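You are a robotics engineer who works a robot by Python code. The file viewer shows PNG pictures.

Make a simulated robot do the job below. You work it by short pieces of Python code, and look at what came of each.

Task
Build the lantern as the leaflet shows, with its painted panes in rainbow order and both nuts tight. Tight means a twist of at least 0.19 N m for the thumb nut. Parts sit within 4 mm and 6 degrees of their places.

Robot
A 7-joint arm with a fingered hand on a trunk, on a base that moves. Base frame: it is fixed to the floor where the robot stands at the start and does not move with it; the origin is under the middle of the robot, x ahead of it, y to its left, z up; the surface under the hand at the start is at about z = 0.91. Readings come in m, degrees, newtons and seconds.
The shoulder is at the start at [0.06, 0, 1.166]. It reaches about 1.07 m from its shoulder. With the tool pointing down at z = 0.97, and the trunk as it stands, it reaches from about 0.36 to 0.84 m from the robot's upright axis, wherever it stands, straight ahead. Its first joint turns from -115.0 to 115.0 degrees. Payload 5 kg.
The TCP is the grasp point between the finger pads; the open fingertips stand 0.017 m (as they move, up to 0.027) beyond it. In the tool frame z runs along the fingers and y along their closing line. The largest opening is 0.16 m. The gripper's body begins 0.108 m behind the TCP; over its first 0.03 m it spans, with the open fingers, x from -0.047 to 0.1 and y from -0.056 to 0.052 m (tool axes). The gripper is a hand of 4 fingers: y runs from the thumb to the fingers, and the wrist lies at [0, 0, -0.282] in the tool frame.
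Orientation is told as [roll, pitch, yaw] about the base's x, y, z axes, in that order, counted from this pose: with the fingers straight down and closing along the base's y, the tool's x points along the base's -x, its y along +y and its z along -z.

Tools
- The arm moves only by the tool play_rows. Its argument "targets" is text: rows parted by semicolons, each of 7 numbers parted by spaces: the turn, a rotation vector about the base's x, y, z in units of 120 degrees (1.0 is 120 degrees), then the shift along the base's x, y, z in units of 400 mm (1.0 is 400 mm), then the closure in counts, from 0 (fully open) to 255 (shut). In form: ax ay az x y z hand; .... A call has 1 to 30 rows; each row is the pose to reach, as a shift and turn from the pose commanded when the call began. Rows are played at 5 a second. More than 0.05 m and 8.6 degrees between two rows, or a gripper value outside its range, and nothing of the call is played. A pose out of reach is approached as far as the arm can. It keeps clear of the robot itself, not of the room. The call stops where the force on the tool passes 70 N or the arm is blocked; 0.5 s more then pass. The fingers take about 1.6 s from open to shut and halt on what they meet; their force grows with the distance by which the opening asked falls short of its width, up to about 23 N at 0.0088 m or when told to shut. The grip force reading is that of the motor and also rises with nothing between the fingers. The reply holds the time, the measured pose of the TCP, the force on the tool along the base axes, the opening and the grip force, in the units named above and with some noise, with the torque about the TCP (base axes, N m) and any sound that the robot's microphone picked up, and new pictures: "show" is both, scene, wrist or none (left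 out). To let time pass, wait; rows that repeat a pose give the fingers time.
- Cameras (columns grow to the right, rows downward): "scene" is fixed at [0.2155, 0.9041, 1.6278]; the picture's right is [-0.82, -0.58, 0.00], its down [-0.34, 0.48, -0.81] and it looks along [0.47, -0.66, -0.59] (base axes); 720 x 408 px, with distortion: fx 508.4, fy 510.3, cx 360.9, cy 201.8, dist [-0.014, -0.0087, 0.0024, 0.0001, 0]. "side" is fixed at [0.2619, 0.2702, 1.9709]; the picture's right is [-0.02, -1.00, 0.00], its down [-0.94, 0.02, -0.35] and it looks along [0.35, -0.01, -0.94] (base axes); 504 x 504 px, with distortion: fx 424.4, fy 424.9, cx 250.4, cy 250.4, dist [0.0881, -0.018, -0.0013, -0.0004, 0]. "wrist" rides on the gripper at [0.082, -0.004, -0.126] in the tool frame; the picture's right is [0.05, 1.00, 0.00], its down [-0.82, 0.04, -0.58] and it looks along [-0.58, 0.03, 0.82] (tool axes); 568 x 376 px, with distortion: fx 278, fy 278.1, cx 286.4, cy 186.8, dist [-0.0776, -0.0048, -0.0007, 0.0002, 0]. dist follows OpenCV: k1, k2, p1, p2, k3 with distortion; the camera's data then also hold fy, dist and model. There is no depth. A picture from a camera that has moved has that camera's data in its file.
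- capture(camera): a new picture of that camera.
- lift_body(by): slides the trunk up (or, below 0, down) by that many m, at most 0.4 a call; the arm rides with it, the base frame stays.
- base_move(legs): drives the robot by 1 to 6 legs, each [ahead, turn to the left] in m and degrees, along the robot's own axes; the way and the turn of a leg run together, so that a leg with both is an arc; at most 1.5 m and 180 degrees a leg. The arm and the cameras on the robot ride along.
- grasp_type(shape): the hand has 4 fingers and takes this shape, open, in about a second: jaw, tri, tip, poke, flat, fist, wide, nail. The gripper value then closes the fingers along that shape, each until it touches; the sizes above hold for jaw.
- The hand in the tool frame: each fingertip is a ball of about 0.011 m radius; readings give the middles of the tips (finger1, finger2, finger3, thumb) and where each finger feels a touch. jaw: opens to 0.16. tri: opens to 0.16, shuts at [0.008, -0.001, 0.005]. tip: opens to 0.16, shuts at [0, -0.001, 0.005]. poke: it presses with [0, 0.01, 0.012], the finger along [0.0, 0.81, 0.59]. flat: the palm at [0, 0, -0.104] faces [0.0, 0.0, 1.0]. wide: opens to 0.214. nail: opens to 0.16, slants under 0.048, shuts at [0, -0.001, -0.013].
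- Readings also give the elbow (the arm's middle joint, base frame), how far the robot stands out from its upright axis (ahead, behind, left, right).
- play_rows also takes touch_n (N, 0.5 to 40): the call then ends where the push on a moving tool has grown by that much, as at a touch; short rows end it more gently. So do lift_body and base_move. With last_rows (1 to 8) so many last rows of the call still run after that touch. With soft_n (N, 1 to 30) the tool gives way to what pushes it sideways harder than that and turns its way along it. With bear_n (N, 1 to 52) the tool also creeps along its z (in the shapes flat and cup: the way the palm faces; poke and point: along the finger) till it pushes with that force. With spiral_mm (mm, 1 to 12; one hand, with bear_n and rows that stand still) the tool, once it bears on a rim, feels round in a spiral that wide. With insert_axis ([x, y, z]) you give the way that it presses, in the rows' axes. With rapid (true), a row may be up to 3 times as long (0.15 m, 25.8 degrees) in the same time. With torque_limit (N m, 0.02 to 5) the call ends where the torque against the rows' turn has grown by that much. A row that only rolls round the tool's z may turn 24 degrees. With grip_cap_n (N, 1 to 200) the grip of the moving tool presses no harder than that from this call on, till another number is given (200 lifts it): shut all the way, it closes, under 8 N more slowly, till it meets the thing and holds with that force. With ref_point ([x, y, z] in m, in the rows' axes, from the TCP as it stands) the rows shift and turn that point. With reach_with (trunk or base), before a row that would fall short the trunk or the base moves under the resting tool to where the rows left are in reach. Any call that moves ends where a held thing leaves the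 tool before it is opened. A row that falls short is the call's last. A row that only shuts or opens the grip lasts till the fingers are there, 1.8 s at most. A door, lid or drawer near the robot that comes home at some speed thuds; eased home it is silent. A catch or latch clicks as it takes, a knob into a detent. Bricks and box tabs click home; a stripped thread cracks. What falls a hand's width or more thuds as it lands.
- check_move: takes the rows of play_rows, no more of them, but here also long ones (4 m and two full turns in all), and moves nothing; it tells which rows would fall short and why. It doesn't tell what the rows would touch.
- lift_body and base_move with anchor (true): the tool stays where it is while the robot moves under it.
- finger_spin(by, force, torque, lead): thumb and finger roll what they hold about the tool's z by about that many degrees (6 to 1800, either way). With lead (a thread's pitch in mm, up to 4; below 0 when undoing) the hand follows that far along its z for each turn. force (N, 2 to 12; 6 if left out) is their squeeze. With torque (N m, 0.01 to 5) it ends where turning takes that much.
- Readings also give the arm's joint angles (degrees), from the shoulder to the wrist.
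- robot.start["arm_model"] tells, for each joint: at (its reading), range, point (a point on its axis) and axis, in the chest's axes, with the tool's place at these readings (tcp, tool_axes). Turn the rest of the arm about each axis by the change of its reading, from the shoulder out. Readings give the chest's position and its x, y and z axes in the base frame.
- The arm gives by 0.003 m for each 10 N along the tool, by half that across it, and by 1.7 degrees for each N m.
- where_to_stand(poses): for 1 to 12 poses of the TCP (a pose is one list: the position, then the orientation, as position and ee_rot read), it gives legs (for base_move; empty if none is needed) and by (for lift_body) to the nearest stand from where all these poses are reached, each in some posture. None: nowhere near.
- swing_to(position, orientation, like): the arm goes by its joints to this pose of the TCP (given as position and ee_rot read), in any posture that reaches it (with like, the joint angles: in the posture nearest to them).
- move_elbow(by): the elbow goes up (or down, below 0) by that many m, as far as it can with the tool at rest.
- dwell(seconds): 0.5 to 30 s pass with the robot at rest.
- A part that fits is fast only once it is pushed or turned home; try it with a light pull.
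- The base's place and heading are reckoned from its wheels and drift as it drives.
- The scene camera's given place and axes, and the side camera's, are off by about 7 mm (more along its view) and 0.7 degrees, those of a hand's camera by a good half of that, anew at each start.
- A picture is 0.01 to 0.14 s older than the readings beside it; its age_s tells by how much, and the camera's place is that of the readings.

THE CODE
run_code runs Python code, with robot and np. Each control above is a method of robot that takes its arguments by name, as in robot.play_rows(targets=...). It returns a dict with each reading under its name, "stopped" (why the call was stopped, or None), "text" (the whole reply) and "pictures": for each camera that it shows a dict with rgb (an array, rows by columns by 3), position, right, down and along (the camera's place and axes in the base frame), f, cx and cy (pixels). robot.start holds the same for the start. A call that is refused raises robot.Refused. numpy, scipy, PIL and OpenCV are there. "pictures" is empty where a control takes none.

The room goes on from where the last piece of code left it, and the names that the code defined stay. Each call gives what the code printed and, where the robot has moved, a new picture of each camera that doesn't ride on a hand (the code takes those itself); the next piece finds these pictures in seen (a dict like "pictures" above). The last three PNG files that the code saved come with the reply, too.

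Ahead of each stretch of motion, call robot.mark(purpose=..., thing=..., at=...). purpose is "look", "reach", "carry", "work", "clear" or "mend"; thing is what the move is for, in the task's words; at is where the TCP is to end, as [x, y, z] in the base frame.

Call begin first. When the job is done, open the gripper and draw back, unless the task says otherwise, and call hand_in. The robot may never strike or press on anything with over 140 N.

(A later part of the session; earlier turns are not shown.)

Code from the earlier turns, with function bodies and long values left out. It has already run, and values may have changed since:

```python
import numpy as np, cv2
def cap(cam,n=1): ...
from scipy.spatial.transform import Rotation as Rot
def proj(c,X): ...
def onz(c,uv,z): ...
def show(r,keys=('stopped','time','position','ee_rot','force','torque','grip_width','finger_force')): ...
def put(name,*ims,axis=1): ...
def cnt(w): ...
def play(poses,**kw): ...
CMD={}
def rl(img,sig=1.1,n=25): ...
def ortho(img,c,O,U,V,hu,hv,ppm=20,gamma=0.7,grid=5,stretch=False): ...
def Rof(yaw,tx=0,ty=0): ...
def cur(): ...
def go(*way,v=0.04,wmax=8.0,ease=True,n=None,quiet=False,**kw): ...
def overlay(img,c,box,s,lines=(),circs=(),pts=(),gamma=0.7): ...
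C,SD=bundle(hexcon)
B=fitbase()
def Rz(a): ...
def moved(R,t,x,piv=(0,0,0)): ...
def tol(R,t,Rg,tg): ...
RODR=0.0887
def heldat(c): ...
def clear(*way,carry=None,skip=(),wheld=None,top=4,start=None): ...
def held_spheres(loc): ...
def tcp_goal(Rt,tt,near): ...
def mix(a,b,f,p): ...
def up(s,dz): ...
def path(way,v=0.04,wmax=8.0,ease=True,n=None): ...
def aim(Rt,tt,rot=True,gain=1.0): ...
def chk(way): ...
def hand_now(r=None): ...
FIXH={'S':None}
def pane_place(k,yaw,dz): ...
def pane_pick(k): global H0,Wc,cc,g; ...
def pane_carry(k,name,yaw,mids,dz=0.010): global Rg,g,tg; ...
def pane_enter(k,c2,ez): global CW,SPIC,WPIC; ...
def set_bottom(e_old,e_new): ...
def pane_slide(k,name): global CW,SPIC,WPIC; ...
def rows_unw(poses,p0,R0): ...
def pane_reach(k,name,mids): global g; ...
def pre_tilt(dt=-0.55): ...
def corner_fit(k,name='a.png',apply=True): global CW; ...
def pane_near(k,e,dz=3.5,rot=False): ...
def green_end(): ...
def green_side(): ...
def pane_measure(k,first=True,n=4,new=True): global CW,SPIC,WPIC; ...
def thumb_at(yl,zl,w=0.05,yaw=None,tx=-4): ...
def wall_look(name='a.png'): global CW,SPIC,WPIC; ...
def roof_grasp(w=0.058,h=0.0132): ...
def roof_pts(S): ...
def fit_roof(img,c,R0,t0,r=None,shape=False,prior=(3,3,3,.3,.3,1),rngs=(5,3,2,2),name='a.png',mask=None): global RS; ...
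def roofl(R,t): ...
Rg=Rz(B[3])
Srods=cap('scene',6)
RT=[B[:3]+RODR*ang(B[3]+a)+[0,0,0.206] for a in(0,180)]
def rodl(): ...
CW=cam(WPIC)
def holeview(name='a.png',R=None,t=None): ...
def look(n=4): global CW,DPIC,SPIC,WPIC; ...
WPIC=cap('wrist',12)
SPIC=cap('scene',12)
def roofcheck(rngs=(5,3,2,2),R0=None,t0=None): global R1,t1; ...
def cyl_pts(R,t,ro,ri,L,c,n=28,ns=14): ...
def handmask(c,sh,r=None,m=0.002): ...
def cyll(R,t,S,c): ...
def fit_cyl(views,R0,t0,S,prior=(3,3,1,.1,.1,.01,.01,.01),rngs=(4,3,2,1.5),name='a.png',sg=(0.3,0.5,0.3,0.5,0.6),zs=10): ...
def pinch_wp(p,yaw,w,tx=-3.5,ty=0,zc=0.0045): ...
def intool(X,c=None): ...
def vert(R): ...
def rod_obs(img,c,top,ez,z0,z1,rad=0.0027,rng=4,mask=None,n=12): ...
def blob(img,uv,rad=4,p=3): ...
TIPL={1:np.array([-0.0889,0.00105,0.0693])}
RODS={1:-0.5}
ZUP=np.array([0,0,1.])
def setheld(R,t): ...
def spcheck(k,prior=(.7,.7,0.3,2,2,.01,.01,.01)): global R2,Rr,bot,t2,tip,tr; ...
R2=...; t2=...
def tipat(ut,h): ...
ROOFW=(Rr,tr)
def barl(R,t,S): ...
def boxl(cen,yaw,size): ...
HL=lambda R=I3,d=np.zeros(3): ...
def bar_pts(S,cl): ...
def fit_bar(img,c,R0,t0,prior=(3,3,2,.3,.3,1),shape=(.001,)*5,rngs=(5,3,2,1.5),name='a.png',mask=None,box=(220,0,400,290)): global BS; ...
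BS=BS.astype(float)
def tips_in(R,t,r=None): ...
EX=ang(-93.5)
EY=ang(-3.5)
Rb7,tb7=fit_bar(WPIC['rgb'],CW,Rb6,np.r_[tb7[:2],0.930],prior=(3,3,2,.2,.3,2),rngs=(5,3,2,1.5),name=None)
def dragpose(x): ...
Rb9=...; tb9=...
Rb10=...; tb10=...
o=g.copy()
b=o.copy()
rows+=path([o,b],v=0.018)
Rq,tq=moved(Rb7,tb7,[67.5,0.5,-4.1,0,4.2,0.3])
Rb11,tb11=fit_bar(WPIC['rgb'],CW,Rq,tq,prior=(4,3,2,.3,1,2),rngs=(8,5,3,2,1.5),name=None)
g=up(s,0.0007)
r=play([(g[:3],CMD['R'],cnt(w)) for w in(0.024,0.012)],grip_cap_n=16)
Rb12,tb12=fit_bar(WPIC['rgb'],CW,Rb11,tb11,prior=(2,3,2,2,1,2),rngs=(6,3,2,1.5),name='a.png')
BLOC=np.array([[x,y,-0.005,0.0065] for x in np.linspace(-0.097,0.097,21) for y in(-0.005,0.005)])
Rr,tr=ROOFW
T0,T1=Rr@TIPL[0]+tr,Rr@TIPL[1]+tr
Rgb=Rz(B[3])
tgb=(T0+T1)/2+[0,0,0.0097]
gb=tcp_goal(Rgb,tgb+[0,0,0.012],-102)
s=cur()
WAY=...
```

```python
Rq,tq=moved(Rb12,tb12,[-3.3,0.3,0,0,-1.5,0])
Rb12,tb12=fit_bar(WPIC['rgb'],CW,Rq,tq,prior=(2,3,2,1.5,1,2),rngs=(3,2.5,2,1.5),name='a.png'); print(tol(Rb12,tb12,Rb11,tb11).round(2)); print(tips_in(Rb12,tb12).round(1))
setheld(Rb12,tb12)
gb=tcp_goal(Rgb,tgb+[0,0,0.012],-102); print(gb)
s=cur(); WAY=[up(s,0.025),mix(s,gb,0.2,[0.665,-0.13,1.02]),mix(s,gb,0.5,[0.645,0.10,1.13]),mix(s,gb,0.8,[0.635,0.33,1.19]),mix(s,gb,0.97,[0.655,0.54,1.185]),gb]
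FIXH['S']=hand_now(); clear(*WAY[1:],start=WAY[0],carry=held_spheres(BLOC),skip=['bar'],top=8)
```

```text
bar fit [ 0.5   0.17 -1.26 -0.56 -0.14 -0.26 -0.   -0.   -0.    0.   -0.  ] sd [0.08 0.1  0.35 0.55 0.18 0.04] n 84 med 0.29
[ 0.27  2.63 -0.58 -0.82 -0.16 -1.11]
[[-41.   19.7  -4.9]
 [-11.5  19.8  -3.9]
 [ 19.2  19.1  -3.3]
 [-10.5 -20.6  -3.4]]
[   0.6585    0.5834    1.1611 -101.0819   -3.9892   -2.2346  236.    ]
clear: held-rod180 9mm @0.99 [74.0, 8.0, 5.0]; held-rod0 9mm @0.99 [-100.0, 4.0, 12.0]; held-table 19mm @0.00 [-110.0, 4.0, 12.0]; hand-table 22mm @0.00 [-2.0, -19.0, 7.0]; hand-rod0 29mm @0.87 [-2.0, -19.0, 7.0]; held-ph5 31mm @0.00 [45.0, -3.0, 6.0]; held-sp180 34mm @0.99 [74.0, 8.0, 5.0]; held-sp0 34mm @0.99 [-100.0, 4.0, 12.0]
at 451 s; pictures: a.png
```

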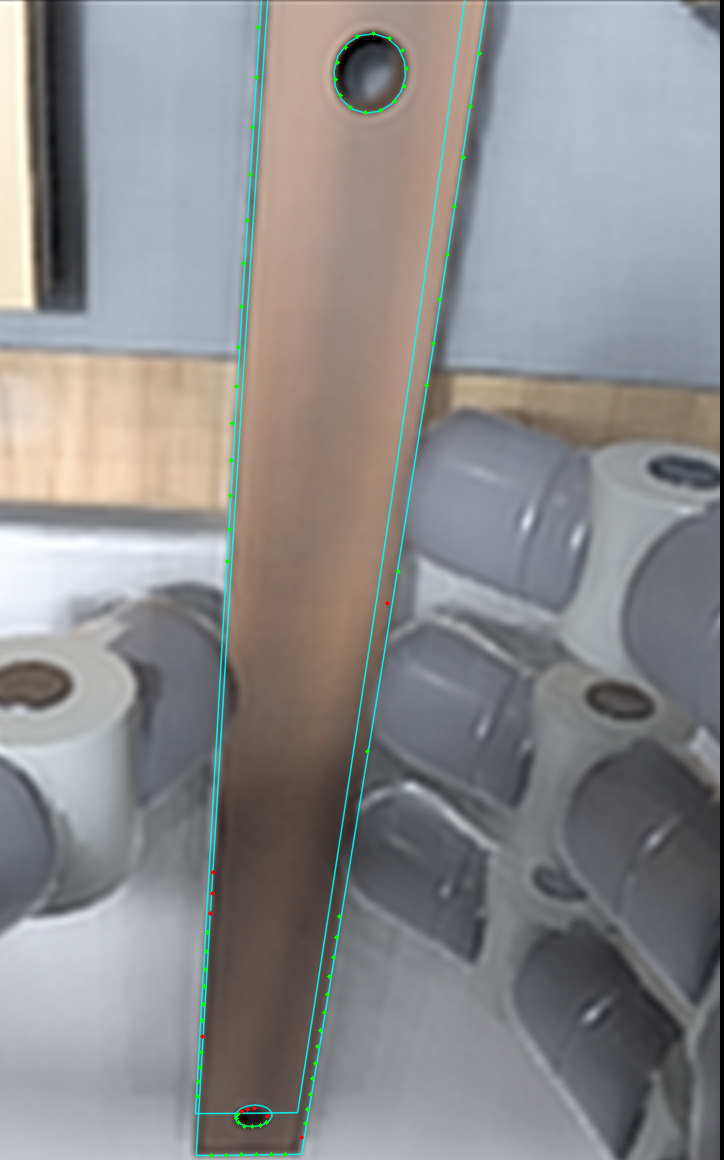

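```python
robot.mark(purpose='carry',thing='bar',at=[float(v) for v in up(gb,-0.037)[:3]])
r=go(*WAY,v=0.04,ease='soft'); print(r.get('touch'))
ROOF0=(Rg.copy(),B[:3]+Rg@[-0.0007,-0.0022,0]+[0,0,0.138])
def barcheck(prior=(1,1,1,1,1,1),rngs=(3,2,1.5)):
    global R2,t2,Rr,tr
    look(8); R0,t0=heldat(CW)
    R2,t2=fit_bar(WPIC['rgb'],CW,R0,t0,prior=prior,rngs=rngs,name=None); setheld(R2,t2)
    m3=handmask(CW,WPIC['rgb'].shape,m=0.003).astype(np.uint8); P=np.array([[x,y,z] for x in(-0.085,0.108) for y in(-0.0135,0.0135) for z in(0,-0.01)])@R2.T+t2
    cv2.fillConvexPoly(m3,cv2.convexHull(np.int32(proj(CW,P))),1)
    Rr,tr=fit_roof(WPIC['rgb'],CW,*ROOF0,prior=(3,3,2,.4,.4,.6),name=None,mask=m3>0); print('roof',tol(Rr,tr,Rg,B[:3]).round(2))
    for sx,k in((-1,1),(1,0)): print(k,'hole underside - tip',(Rr.T@(np.array([sx*RODR,0,-0.0097])@R2.T+t2-(Rr@TIPL[k]+tr))*1e3).round(2))
    print('bar rot vs roof',tol(R2,t2,Rr,tr)[3:].round(2))
    im=rl(WPIC['rgb'],1.0,20); hc=np.array([-RODR,0,0])@R2.T+t2; hf=np.array([RODR,0,0])@R2.T+t2; ex,ey,ez=R2.T
    d=R2.T@(CW['t']-hc); print('view slope',(d/d[2]).round(3),d[2].round(4),'tip predicted at',(lambda q:(q[:2]-q[2]*(d[:2]-q[:2])/(d[2]-q[2]))*1e3)(R2.T@(Rr@TIPL[1]+tr-hc)).round(2))
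    o=[ortho(im,CW,hc,ex,ey,7,7,ppm=40,grid=1,gamma=0.6)]
    u=proj(CW,hf).round().astype(int); o+=[overlay(im,CW,(u[0]-14,u[1]-12,u[0]+14,u[1]+16),20,[],gamma=0.6)]
    ims=rl(SPIC['rgb'],1.0,20)
    for X in(hc,hf):
        u=proj(C['S'],X).round().astype(int); o+=[overlay(ims,C['S'],(u[0]-12,u[1]-14,u[0]+12,u[1]+21),16,[],gamma=0.6)]
    put('a.png',*o)
    put('b.png',overlay(rl(WPIC['rgb']),CW,(100,0,480,330),2.7,barl(R2,t2,BS)+roofl(Rr,tr)),overlay(rl(SPIC['rgb']),C['S'],(165,200,325,350),5.5,barl(R2,t2,BS)+rodl()))
barcheck(rngs=(4,3,2,1.5))
```

```text
{'stopped': None, 'time': 457.0, 'position': [0.6597, 0.584, 1.1582], 'ee_rot': [3.7, -2.0, -100.9], 'force': [0.5, -0.6, 0.3], 'torque': [0.0, -0.01, 0.02], 'grip_width': 0.0229, 'finger_force': 16.3}
[[0.0299, 0.011, 0.0043], [-0.0006, 0.0111, 0.0053], [-0.0302, 0.0115, 0.0052], [-0.0001, -0.0105, 0.0022]]
bar fit [-0.15 -0.79  1.45  0.95  0.52  0.13  0.   -0.   -0.    0.    0.  ] sd [0.11 0.1  0.49 0.54 0.25 0.04] n 74 med 0.32
roof fit [-0.51  0.23 -0.29 -0.62 -0.06 -0.46 -0.    0.   -0.    0.    0.  ] sd [0.06 0.07 0.21 0.15 0.3  0.09] n 52 med 0.11
roof [ -1.21  -1.97 137.71  -0.62  -0.06  -0.46]
1 hole underside - tip [-0.96 -3.84 13.29]
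0 hole underside - tip [-1.68 -0.71 10.6 ]
bar rot vs roof [1.32 0.81 0.82]
view slope [-0.1   -0.128  1.   ] 0.1249 tip predicted at [-0.94  0.47]
at 457 s; pictures: scene, side, a.png, b.png
```

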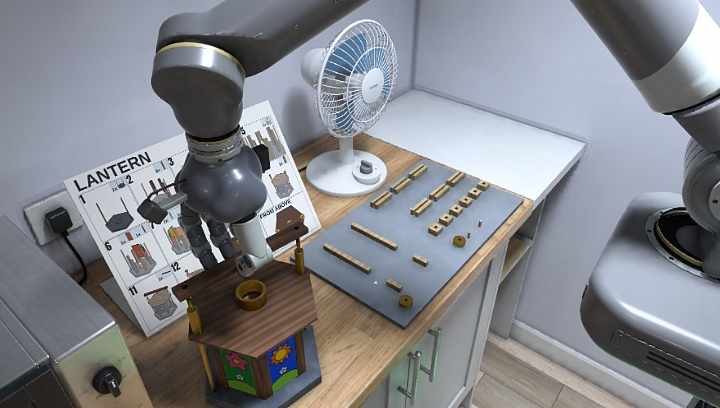

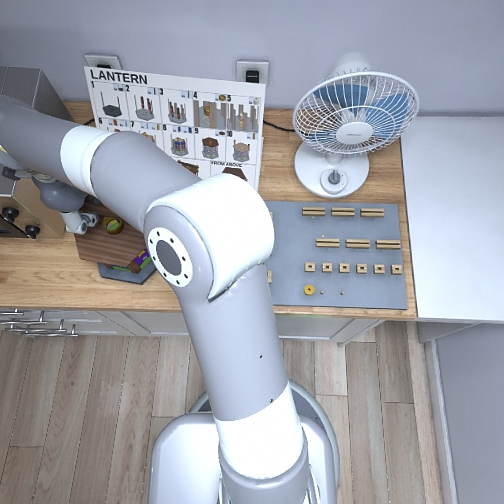

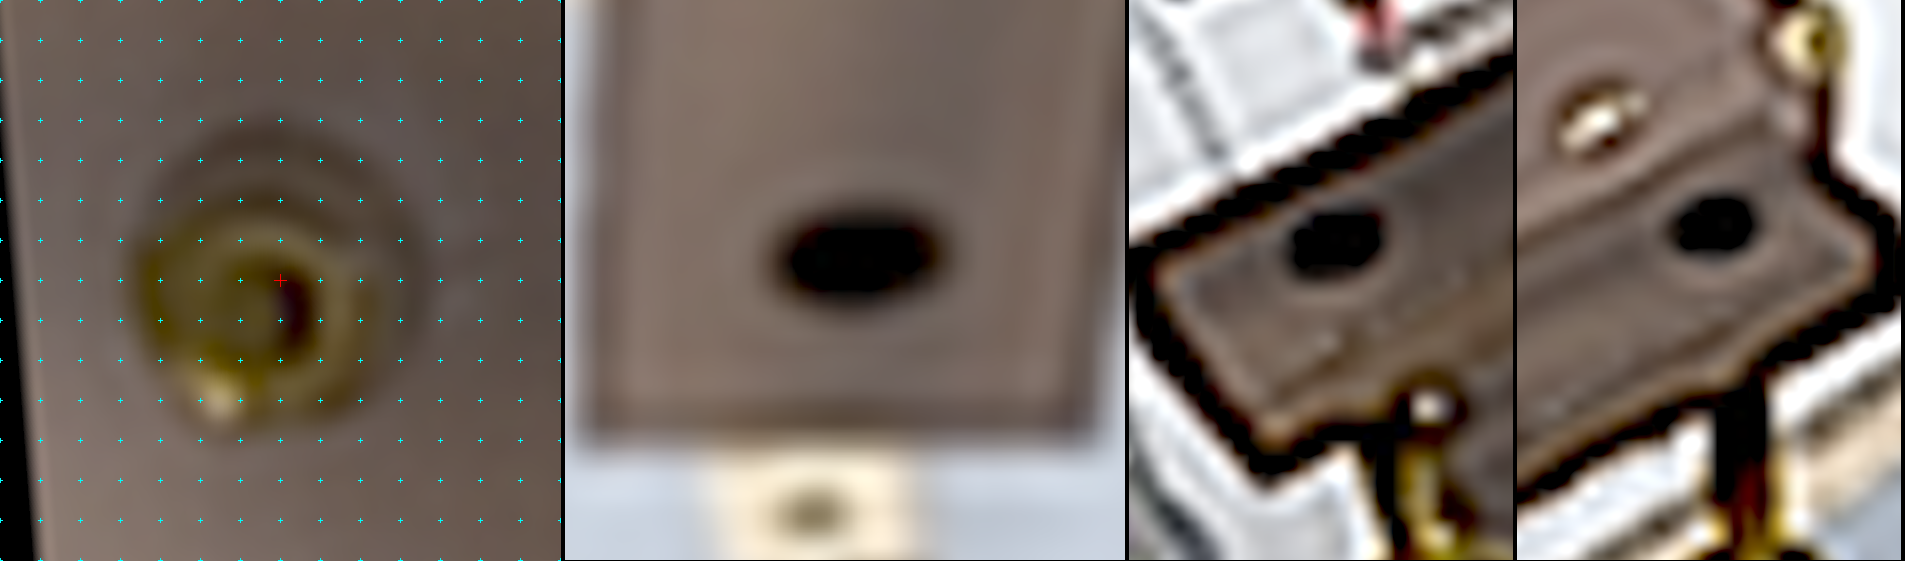

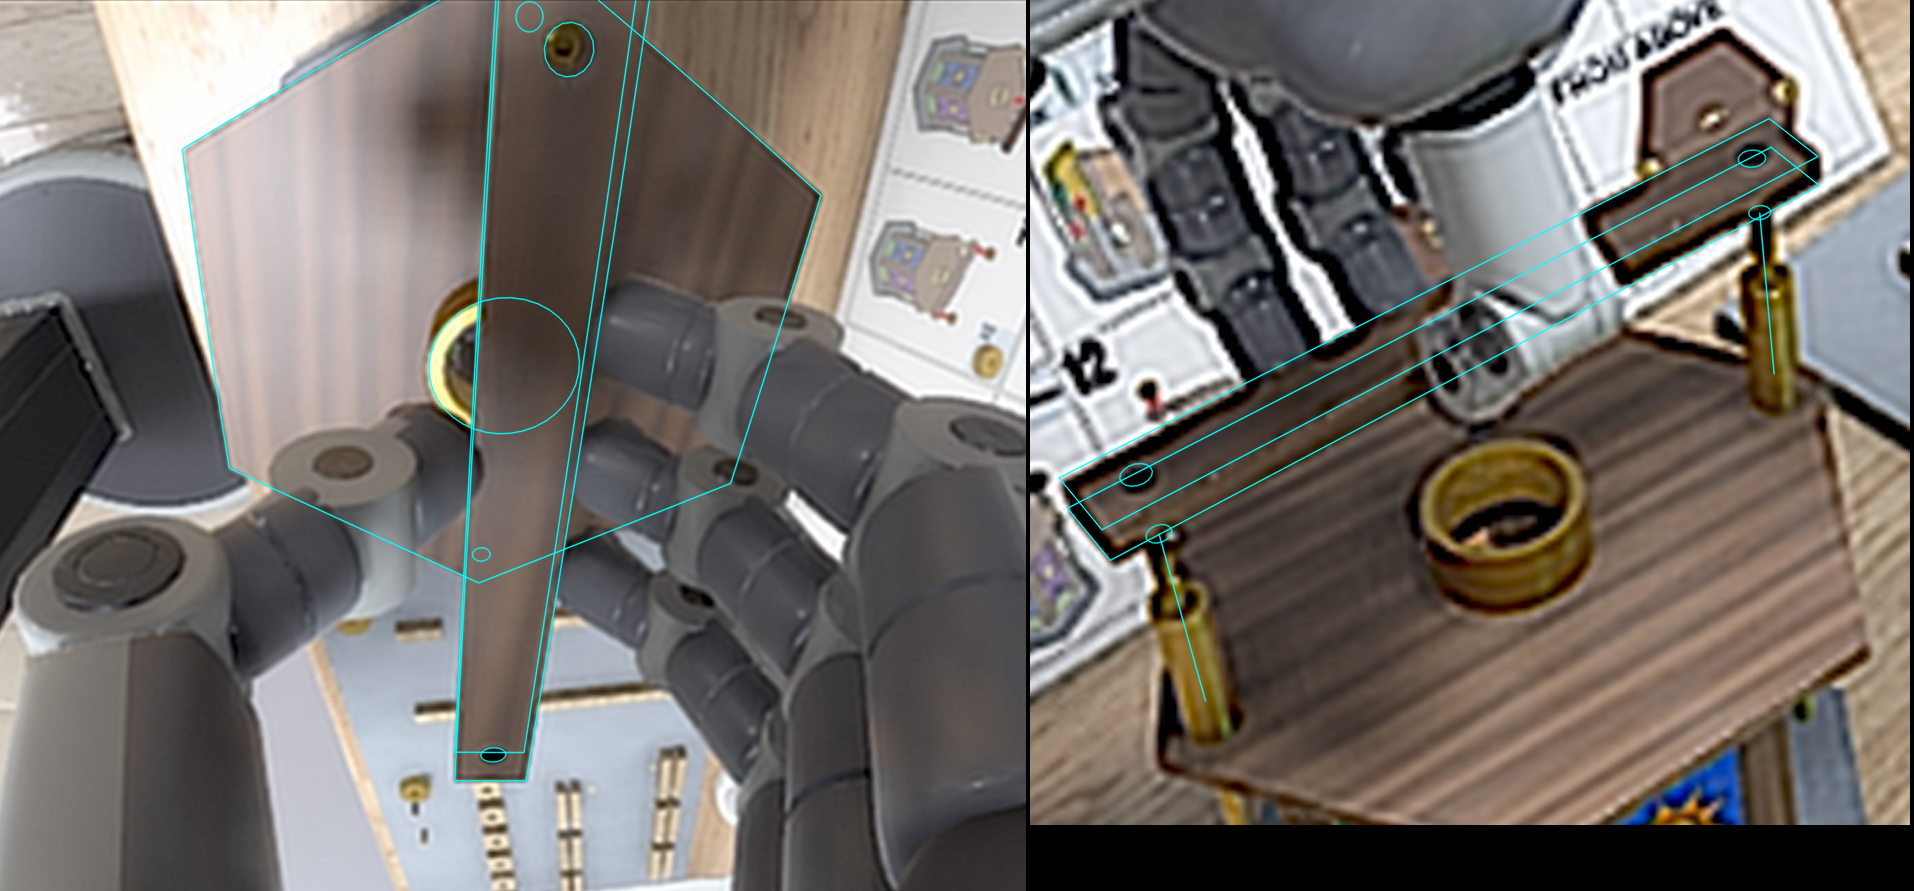

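```python
def baraim(dn,df,dz,dpitch=0,droll=0):
    """move near and far hole by dn, df (mm, lantern axes)"""
    dn,df=np.array(dn,float),np.array(df,float); yaw=np.degrees((df[1]-dn[1])/177.4); d=Rg@np.r_[(dn+df)/2,dz]*1e-3
    Qm=Rg@Rot.from_rotvec(np.radians([droll,dpitch,yaw])).as_matrix()@Rg.T; cen=t2-0.0097*R2[:,2]
    return aim(Qm@R2,cen+d+Qm@(t2-cen))
g=baraim((1.4,3.0),(1.5,-0.1),-8.5,dpitch=-0.5,droll=-0.7); print(g-cur())
r=go(g,n=3,touch_n=3)
barcheck()
```

```text
[ 0.0015 -0.0017 -0.0086 -0.9701  0.7073 -0.4905  0.    ]
{'stopped': None, 'time': 458.1, 'position': [0.6606, 0.5825, 1.1517], 'ee_rot': [3.2, -2.7, -102.0], 'force': [0.7, 0.0, -0.6], 'torque': [0.04, 0.01, -0.03], 'grip_width': 0.0229, 'finger_force': 15.7}
bar fit [-0.03  0.11 -1.15  1.66 -0.64 -0.21  0.   -0.   -0.    0.    0.  ] sd [0.11 0.09 0.44 0.51 0.24 0.04] n 77 med 0.26
roof fit [-0.63  0.86  0.67 -0.58 -0.04 -0.25 -0.    0.   -0.    0.   -0.  ] sd [0.05 0.07 0.16 0.14 0.21 0.08] n 55 med 0.17
roof [ -1.33  -1.34 138.67  -0.58  -0.04  -0.25]
1 hole underside - tip [-0.14  1.04  3.57]
0 hole underside - tip [-0.83 -0.05  4.65]
bar rot vs roof [ 2.34 -0.42 -0.53]
view slope [-0.086 -0.101  1.   ] 0.1276 tip predicted at [-0.92 -2.28]
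at 458 s; pictures: scene, side, a.png, b.png
```

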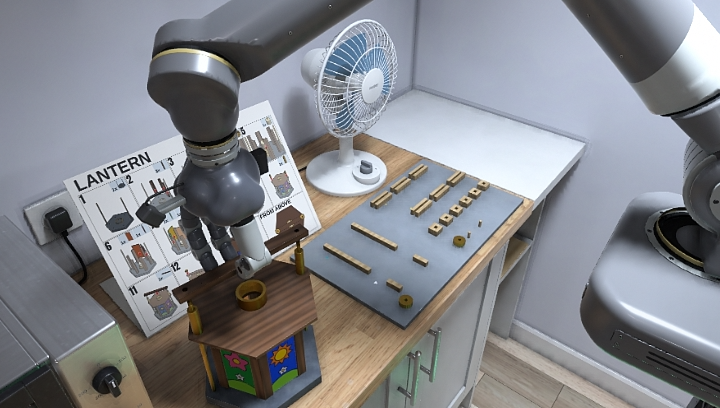

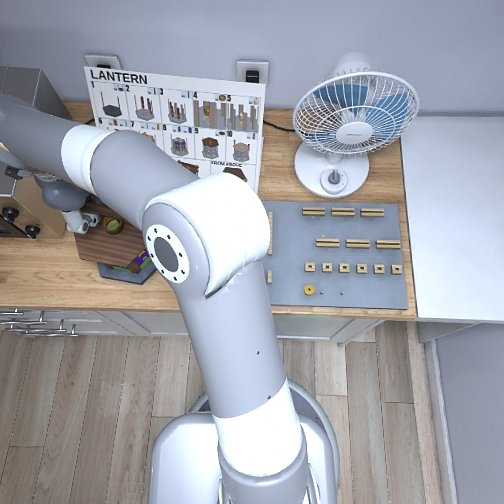

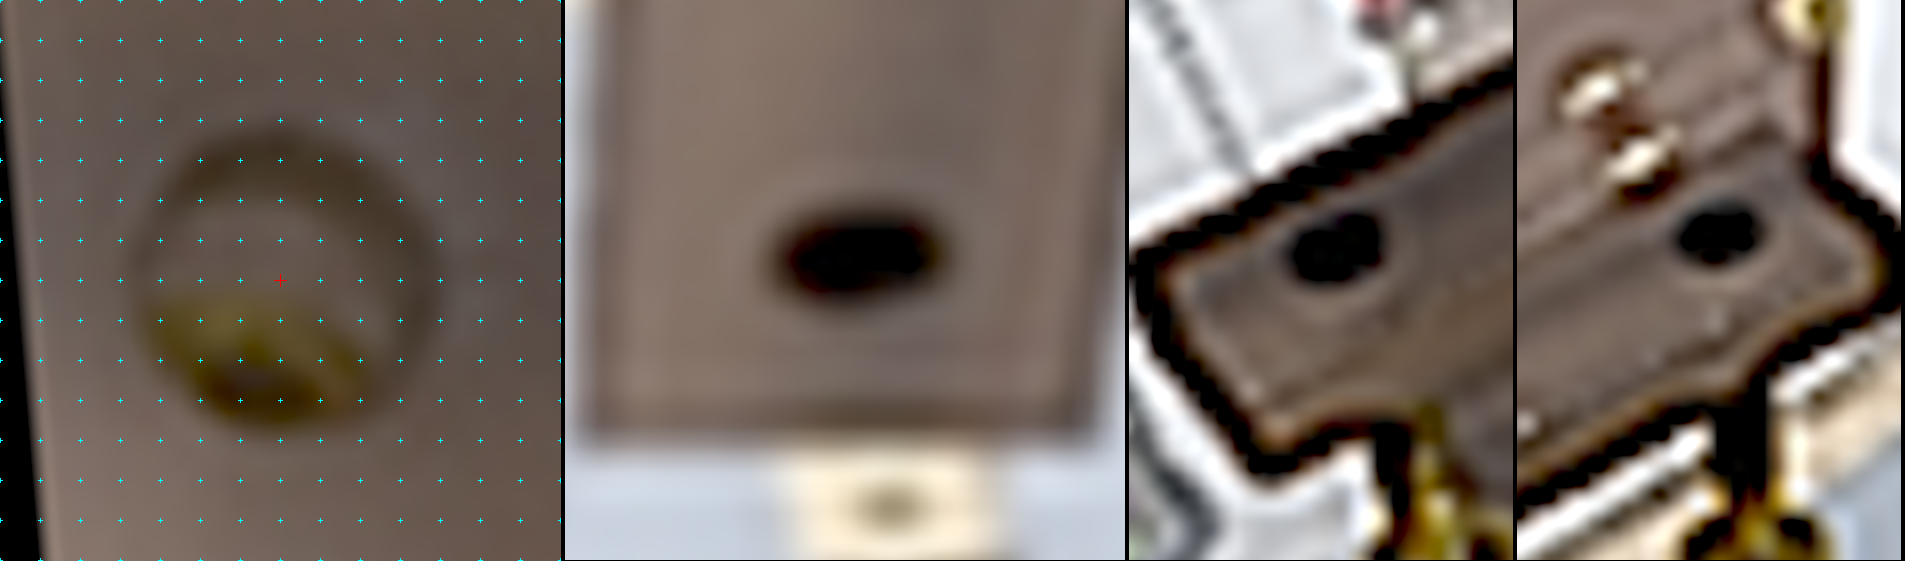

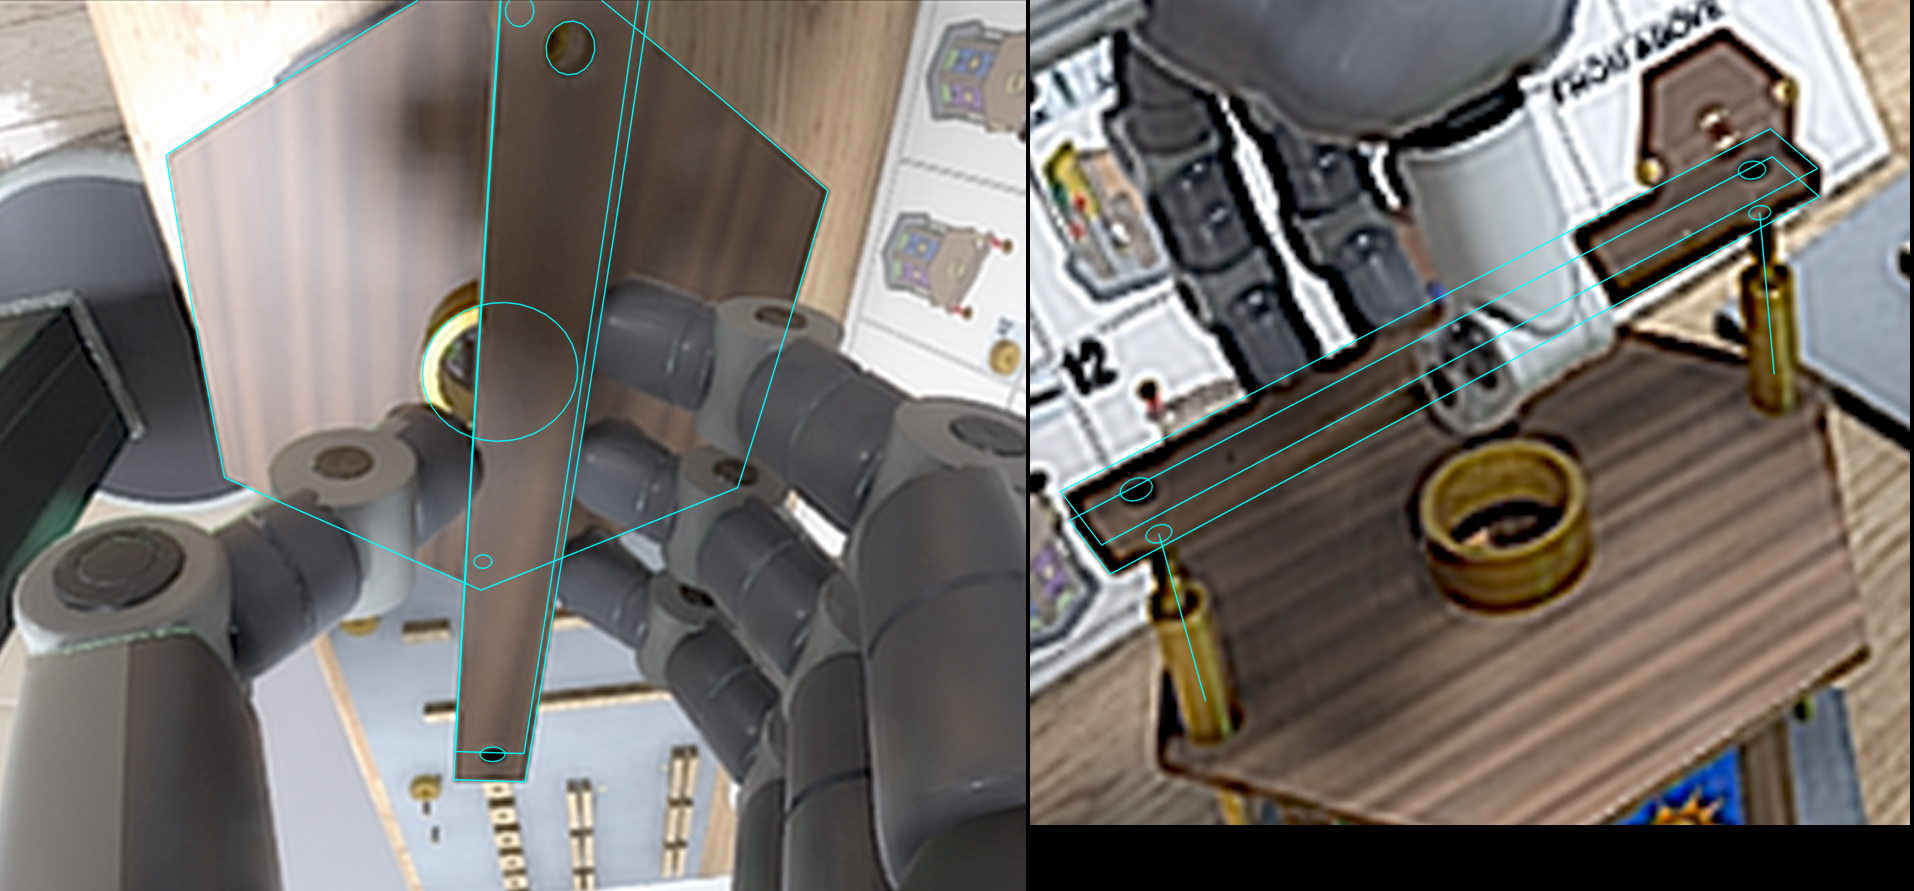

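```python
WPIC=cap('wrist',24); im=rl(WPIC['rgb'],1.0,25); hc=np.array([-RODR,0,0])@R2.T+t2; ex,ey,ez=R2.T
a=ortho(im,CW,hc,ex,ey,6,6,ppm=50,grid=1,gamma=0.8,stretch=True)
b=ortho(WPIC['rgb'],CW,hc,ex,ey,6,6,ppm=50,grid=0,gamma=1).astype(float); yb=(b[...,0]+b[...,1])/2-b[...,2]; yb=((yb-yb.min())/(yb.max()-yb.min())*255).astype(np.uint8)
put('a.png',a,np.dstack([yb]*3))
SPIC=cap('scene',16)
def dark(img,uv,rad=5):
    return blob(255-img,uv,rad)
HS={}
for k,sx in((1,-1),(0,1)):
    X=np.array([sx*RODR,0,0])@R2.T+t2; u=proj(C['S'],X); ud=dark(SPIC['rgb'],u,3.5); HS[k]=ud
    print(k,'model px',u.round(2),'found',ud.round(2))
    for gap in(3,4.5):
        P=onz(C['S'],ud,RT[k][2]+0.0005+gap*1e-3+0.0097); e2=np.cross(ZUP,C['S']['t']-P); e2/=np.linalg.norm(e2)
        print('  gap',gap,(Rg.T@(P-RT[k]-e2*RODS[k]*1e-3)*1e3).round(2))
ims=[]
for k in(1,0):
    e2=np.cross(ZUP,C['S']['t']-RT[k]); e2/=np.linalg.norm(e2); e2*=np.sign(e2@C['S']['R'][:,0])
    ims+=[ortho(rl(SPIC['rgb']),C['S'],RT[k],e2,ZUP,15,30,ppm=14,grid=5),ortho(rl(Srods['rgb']),C['S'],RT[k],e2,ZUP,15,30,ppm=14,grid=5)]
put('b.png',*ims)
```

```text
1 model px [183.82 288.46] found [184.49 288.99]
  gap 3 [-0.6   1.83 13.2 ]
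  gap 4.5 [-1.05  0.27 14.7 ]
0 model px [295.77 230.43] found [296.15 230.04]
  gap 3 [ 1.27  2.9  13.2 ]
  gap 4.5 [ 0.26  1.34 14.7 ]
at 458 s; pictures: a.png, b.png
```

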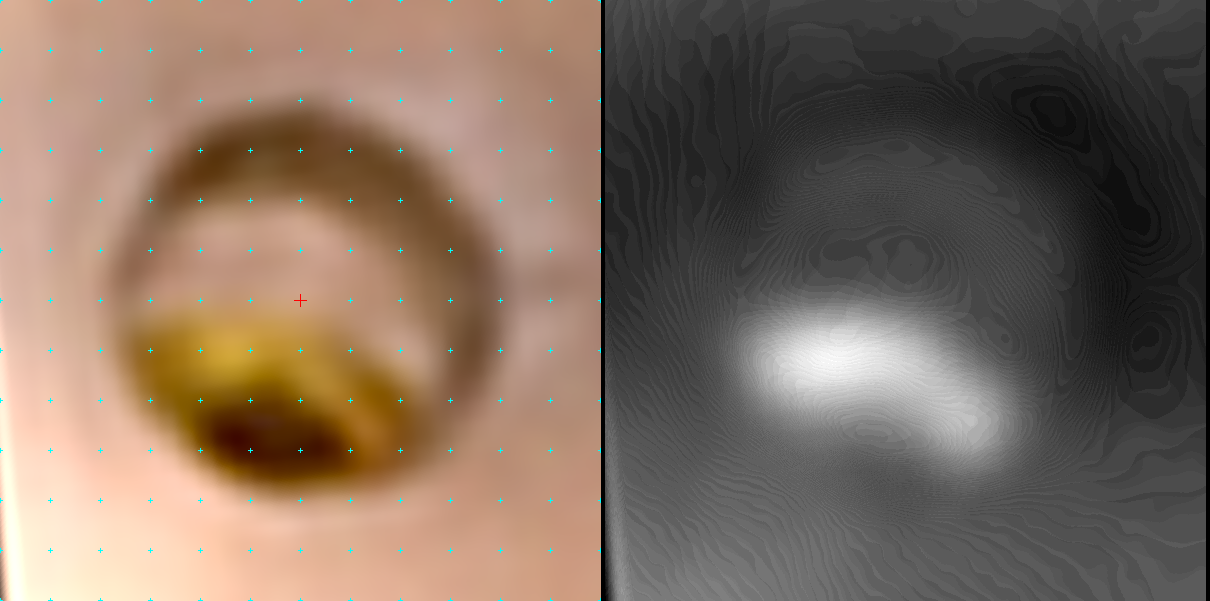

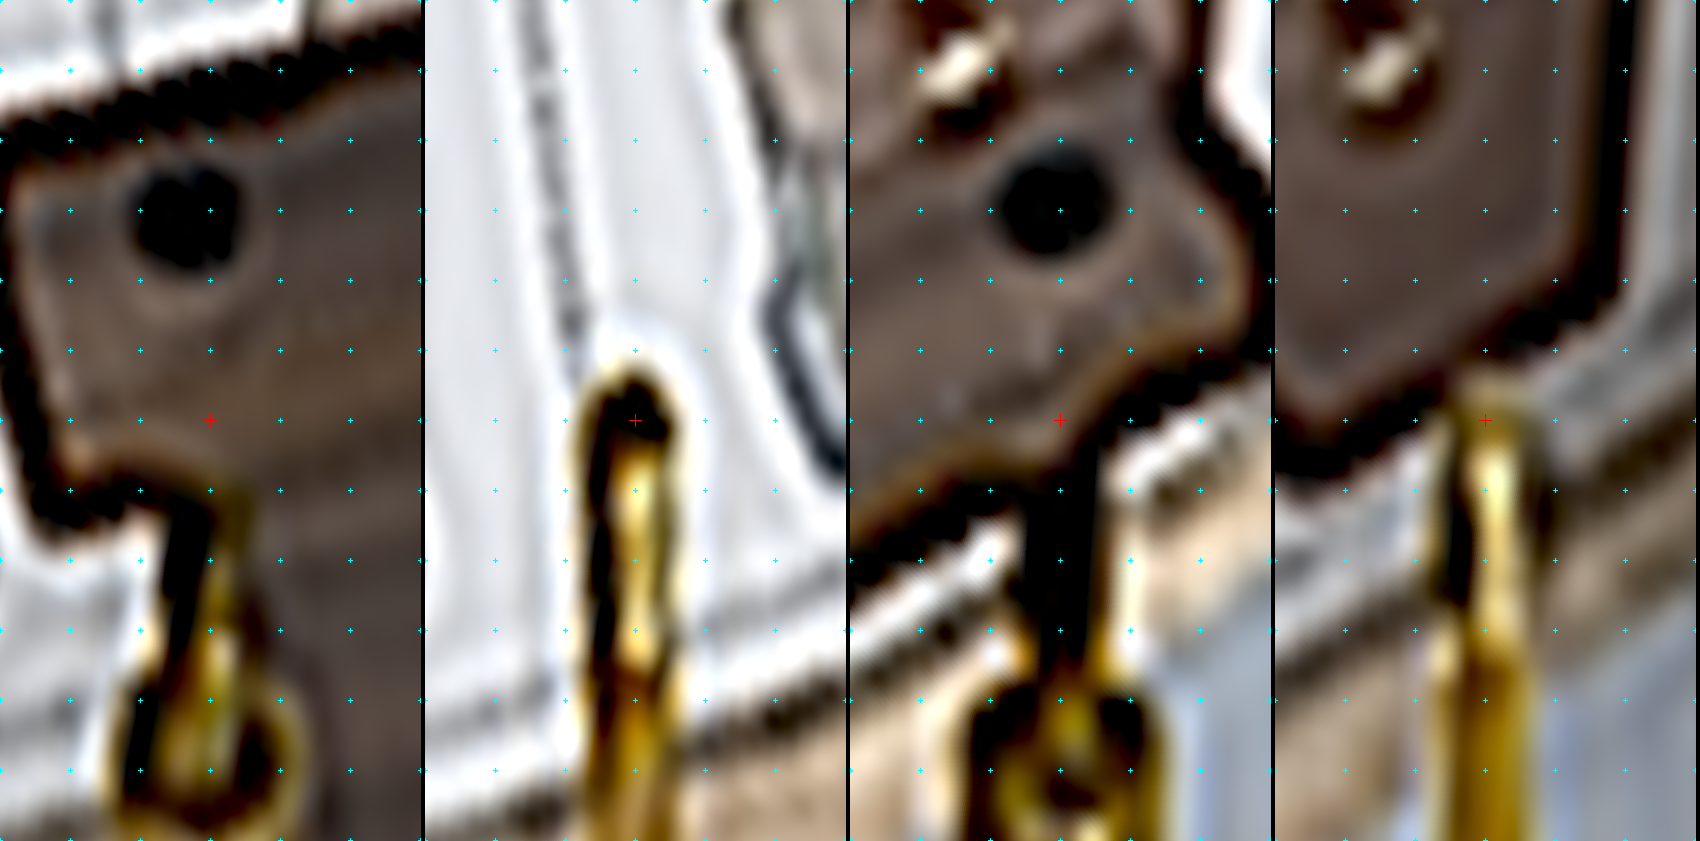

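```python
g=baraim((0.55,-2.2),(0.45,-0.7),-0.7); print(g-cur())
r=go(g,n=2,touch_n=3)
barcheck(prior=(.5,.5,.5,.3,.3,.5))
def barfine():
    global WPIC,SPIC
    im=rl(cap('wrist',20)['rgb'],1.0,25); hc=np.array([-RODR,0,0])@R2.T+t2
    a=ortho(im,CW,hc,Rg[:,0],Rg[:,1],6,6,ppm=50,grid=1,gamma=0.8,stretch=True); print('camera over hole',(Rg.T@(CW['t']-hc)*1e3).round(1))
    ims=[a]; SPIC=cap('scene',12)
    for k,sx in((1,-1),(0,1)):
        X=np.array([sx*RODR,0,0])@R2.T+t2; ud=dark(SPIC['rgb'],proj(C['S'],X),3.5)
        e2=np.cross(ZUP,C['S']['t']-RT[k]); e2/=np.linalg.norm(e2); P=onz(C['S'],ud,X[2]); print(k,'scene lateral %.2f along'%((P-RT[k])@e2*1e3-RODS[k]),(Rg.T@e2).round(2),'px',ud.round(2))
        e2*=np.sign(e2@C['S']['R'][:,0]); ims+=[ortho(rl(SPIC['rgb']),C['S'],RT[k],e2,ZUP,15,25,ppm=12,grid=5)]
    put('a.png',*ims)
barfine()
```

```text
[-0.0016 -0.0002 -0.0007  0.4845  0.      0.      0.    ]
{'stopped': None, 'time': 458.8, 'position': [0.6608, 0.5816, 1.1505], 'ee_rot': [3.2, -2.7, -101.4], 'force': [-0.3, -0.7, 0.0], 'torque': [-0.03, 0.02, 0.0], 'grip_width': 0.0229, 'finger_force': 15.9}
bar fit [ 0.12 -0.04 -0.06 -0.09 -0.01 -0.   -0.   -0.   -0.   -0.    0.  ] sd [0.08 0.04 0.28 0.29 0.15 0.03] n 77 med 0.23
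roof fit [-0.37  1.5  -0.28 -0.53 -0.18 -0.2   0.    0.   -0.   -0.    0.  ] sd [0.05 0.07 0.16 0.13 0.2  0.08] n 55 med 0.19
roof [ -1.07  -0.7  137.72  -0.53  -0.18  -0.2 ]
1 hole underside - tip [ 0.9  -0.64  2.58]
0 hole underside - tip [ 0.21 -0.39  3.67]
bar rot vs roof [ 2.24 -0.42 -0.1 ]
view slope [-0.087 -0.102  1.   ] 0.1276 tip predicted at [-1.81 -0.66]
camera over hole [-12.5 -16.8 127.1]
1 scene lateral 0.72 along [ 0.96 -0.28  0.  ] px [186.21 289.68]
0 scene lateral 0.40 along [ 0.84 -0.55  0.  ] px [296.8 230.4]
at 459 s; pictures: scene, side, b.png, a.png
```

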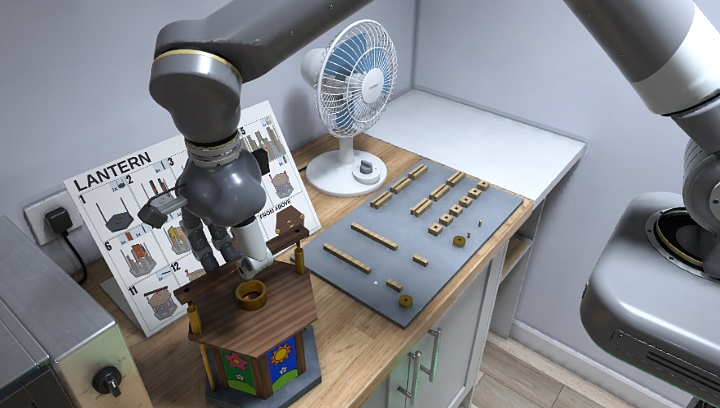

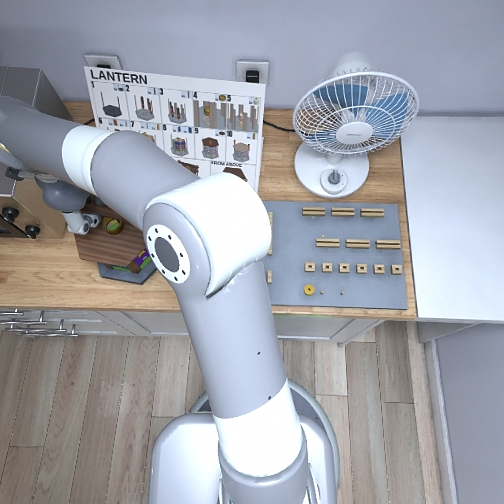

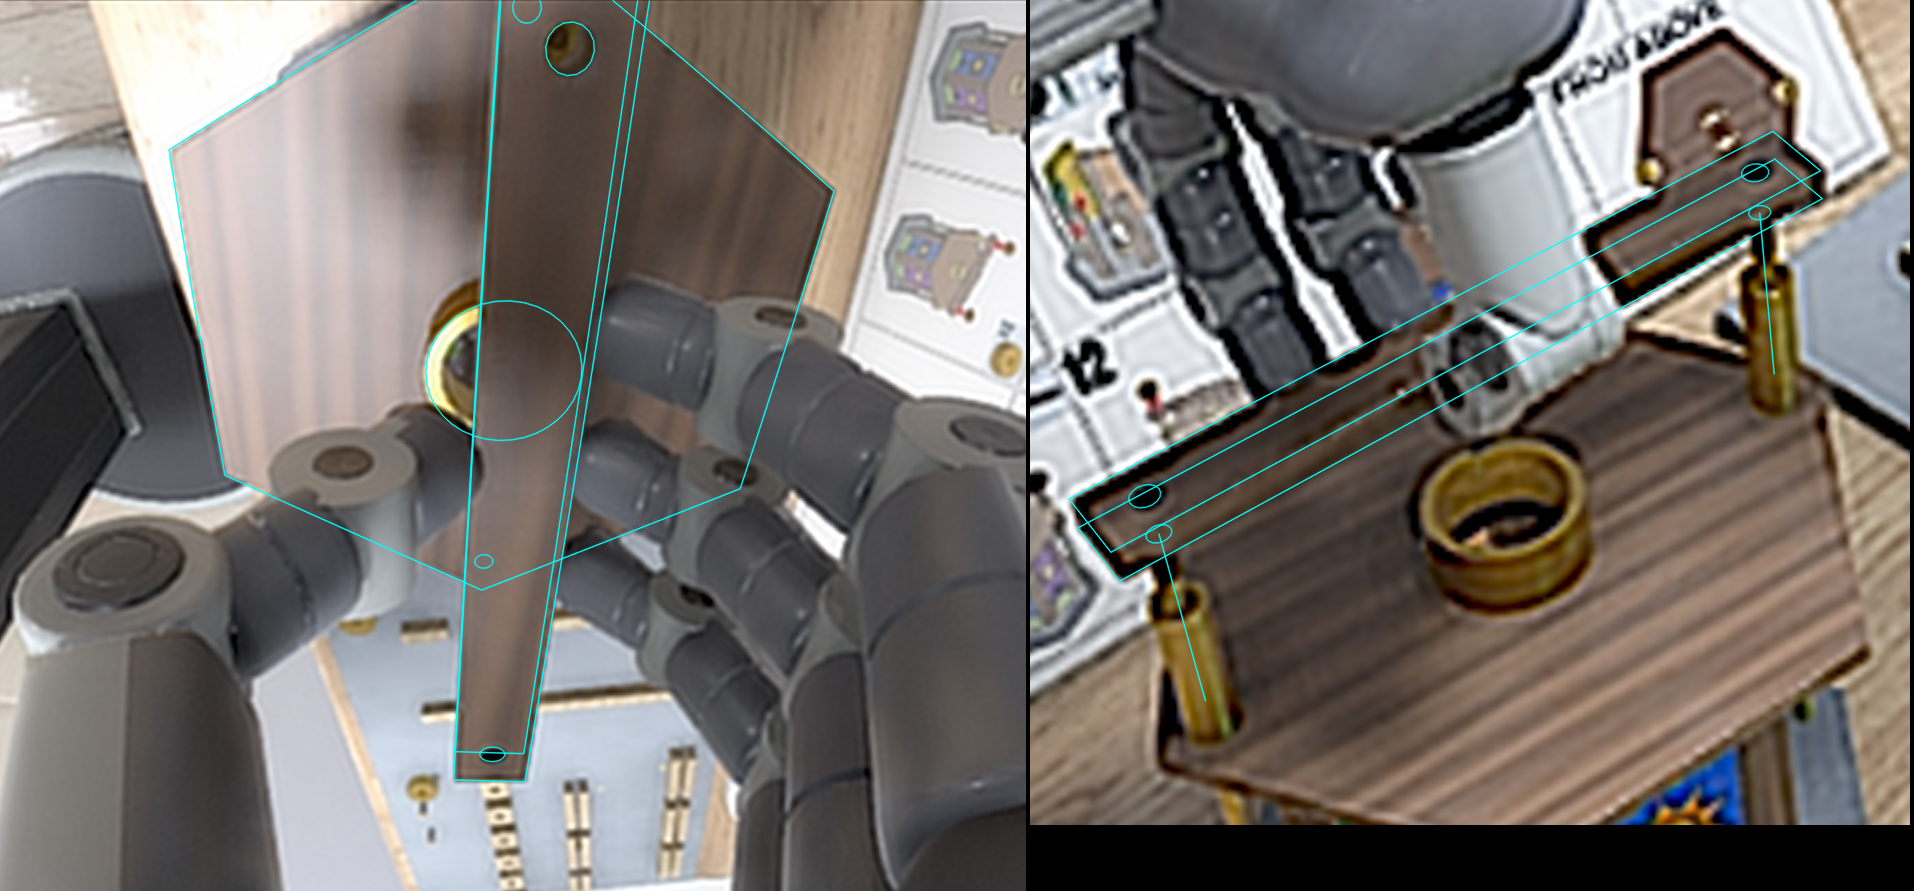

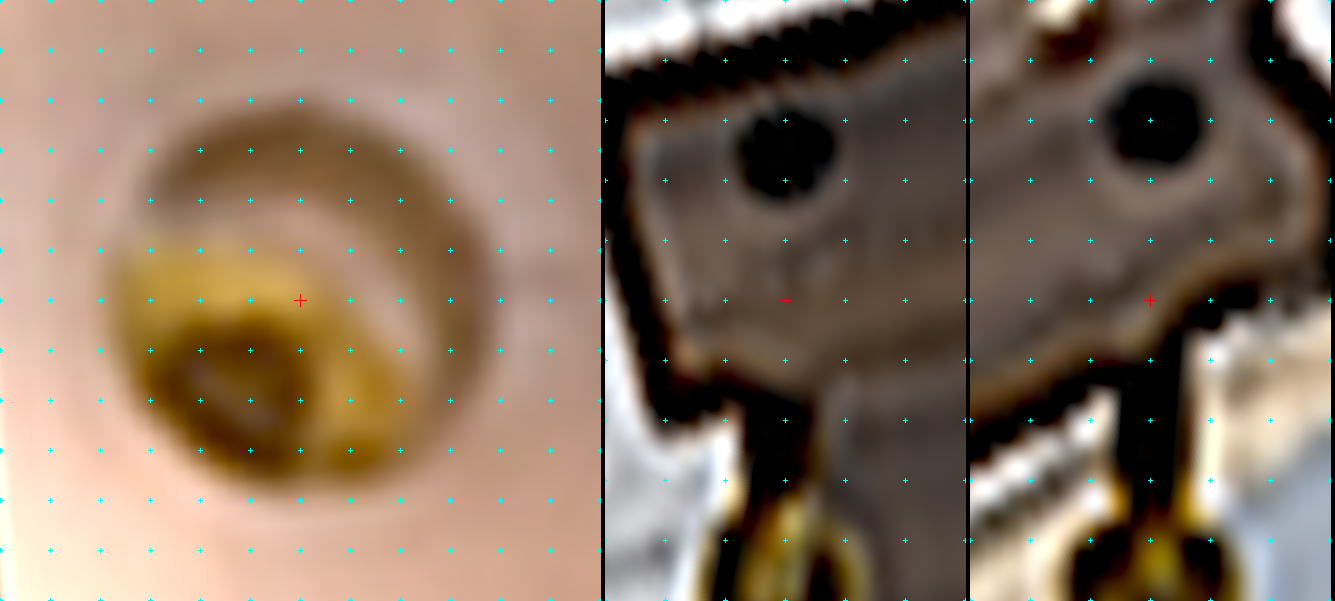

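```python
g=baraim((-0.55,-0.6),(-0.55,-0.2),-0.8); print(g-cur())
rows=[(g[:3]-[0,0,d*1e-3],Rof(*g[3:6]),g[6]) for d in(0,1.2,3,5,8,11,14,16,18,20,22.5,25,26.5,28,29.5)]
r=play(rows,touch_n=2.5); show(r)
barcheck(prior=(.5,.5,.5,.5,1,.5)); barfine()
```

```text
[-0.0003  0.0006 -0.0008  0.1292 -0.      0.      0.    ]
{'stopped': "stopped in row 14: the force on the tool changed by as much as was asked; the commanded pose now lies on the row's line, as far along as the tool got", 'time': 462.1, 'position': [0.6604, 0.5828, 1.1258], 'ee_rot': [3.2, -2.6, -101.6], 'force': [0.5, 0.1, 2.2], 'torque': [0.05, -0.03, -0.06], 'grip_width': 0.0202, 'finger_force': 15.8}
bar fit [ 0.14 -0.37  0.78 -0.1   1.57  0.62  0.    0.   -0.    0.    0.  ] sd [0.11 0.04 0.29 0.46 0.16 0.04] n 76 med 0.28
roof fit [ 0.11  0.71  1.04 -0.43  0.34 -0.12 -0.   -0.   -0.    0.   -0.  ] sd [0.04 0.07 0.12 0.13 0.13 0.07] n 50 med 0.10
roof [ -0.59  -1.49 139.04  -0.43   0.34  -0.12]
1 hole underside - tip [ -0.12  -2.03 -21.05]
0 hole underside - tip [ -0.83  -0.22 -24.  ]
bar rot vs roof [1.97 0.89 0.38]
view slope [-0.119 -0.095  1.   ] 0.124 tip predicted at [1.27 4.2 ]
camera over hole [-12.1 -15.2 124. ]
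1 scene lateral 4.38 along [ 0.96 -0.28  0.  ] px [192.46 301.16]
0 scene lateral -4.03 along [ 0.84 -0.55  0.  ] px [295.03 243.65]
at 462 s; pictures: scene, side, b.png, a.png
```

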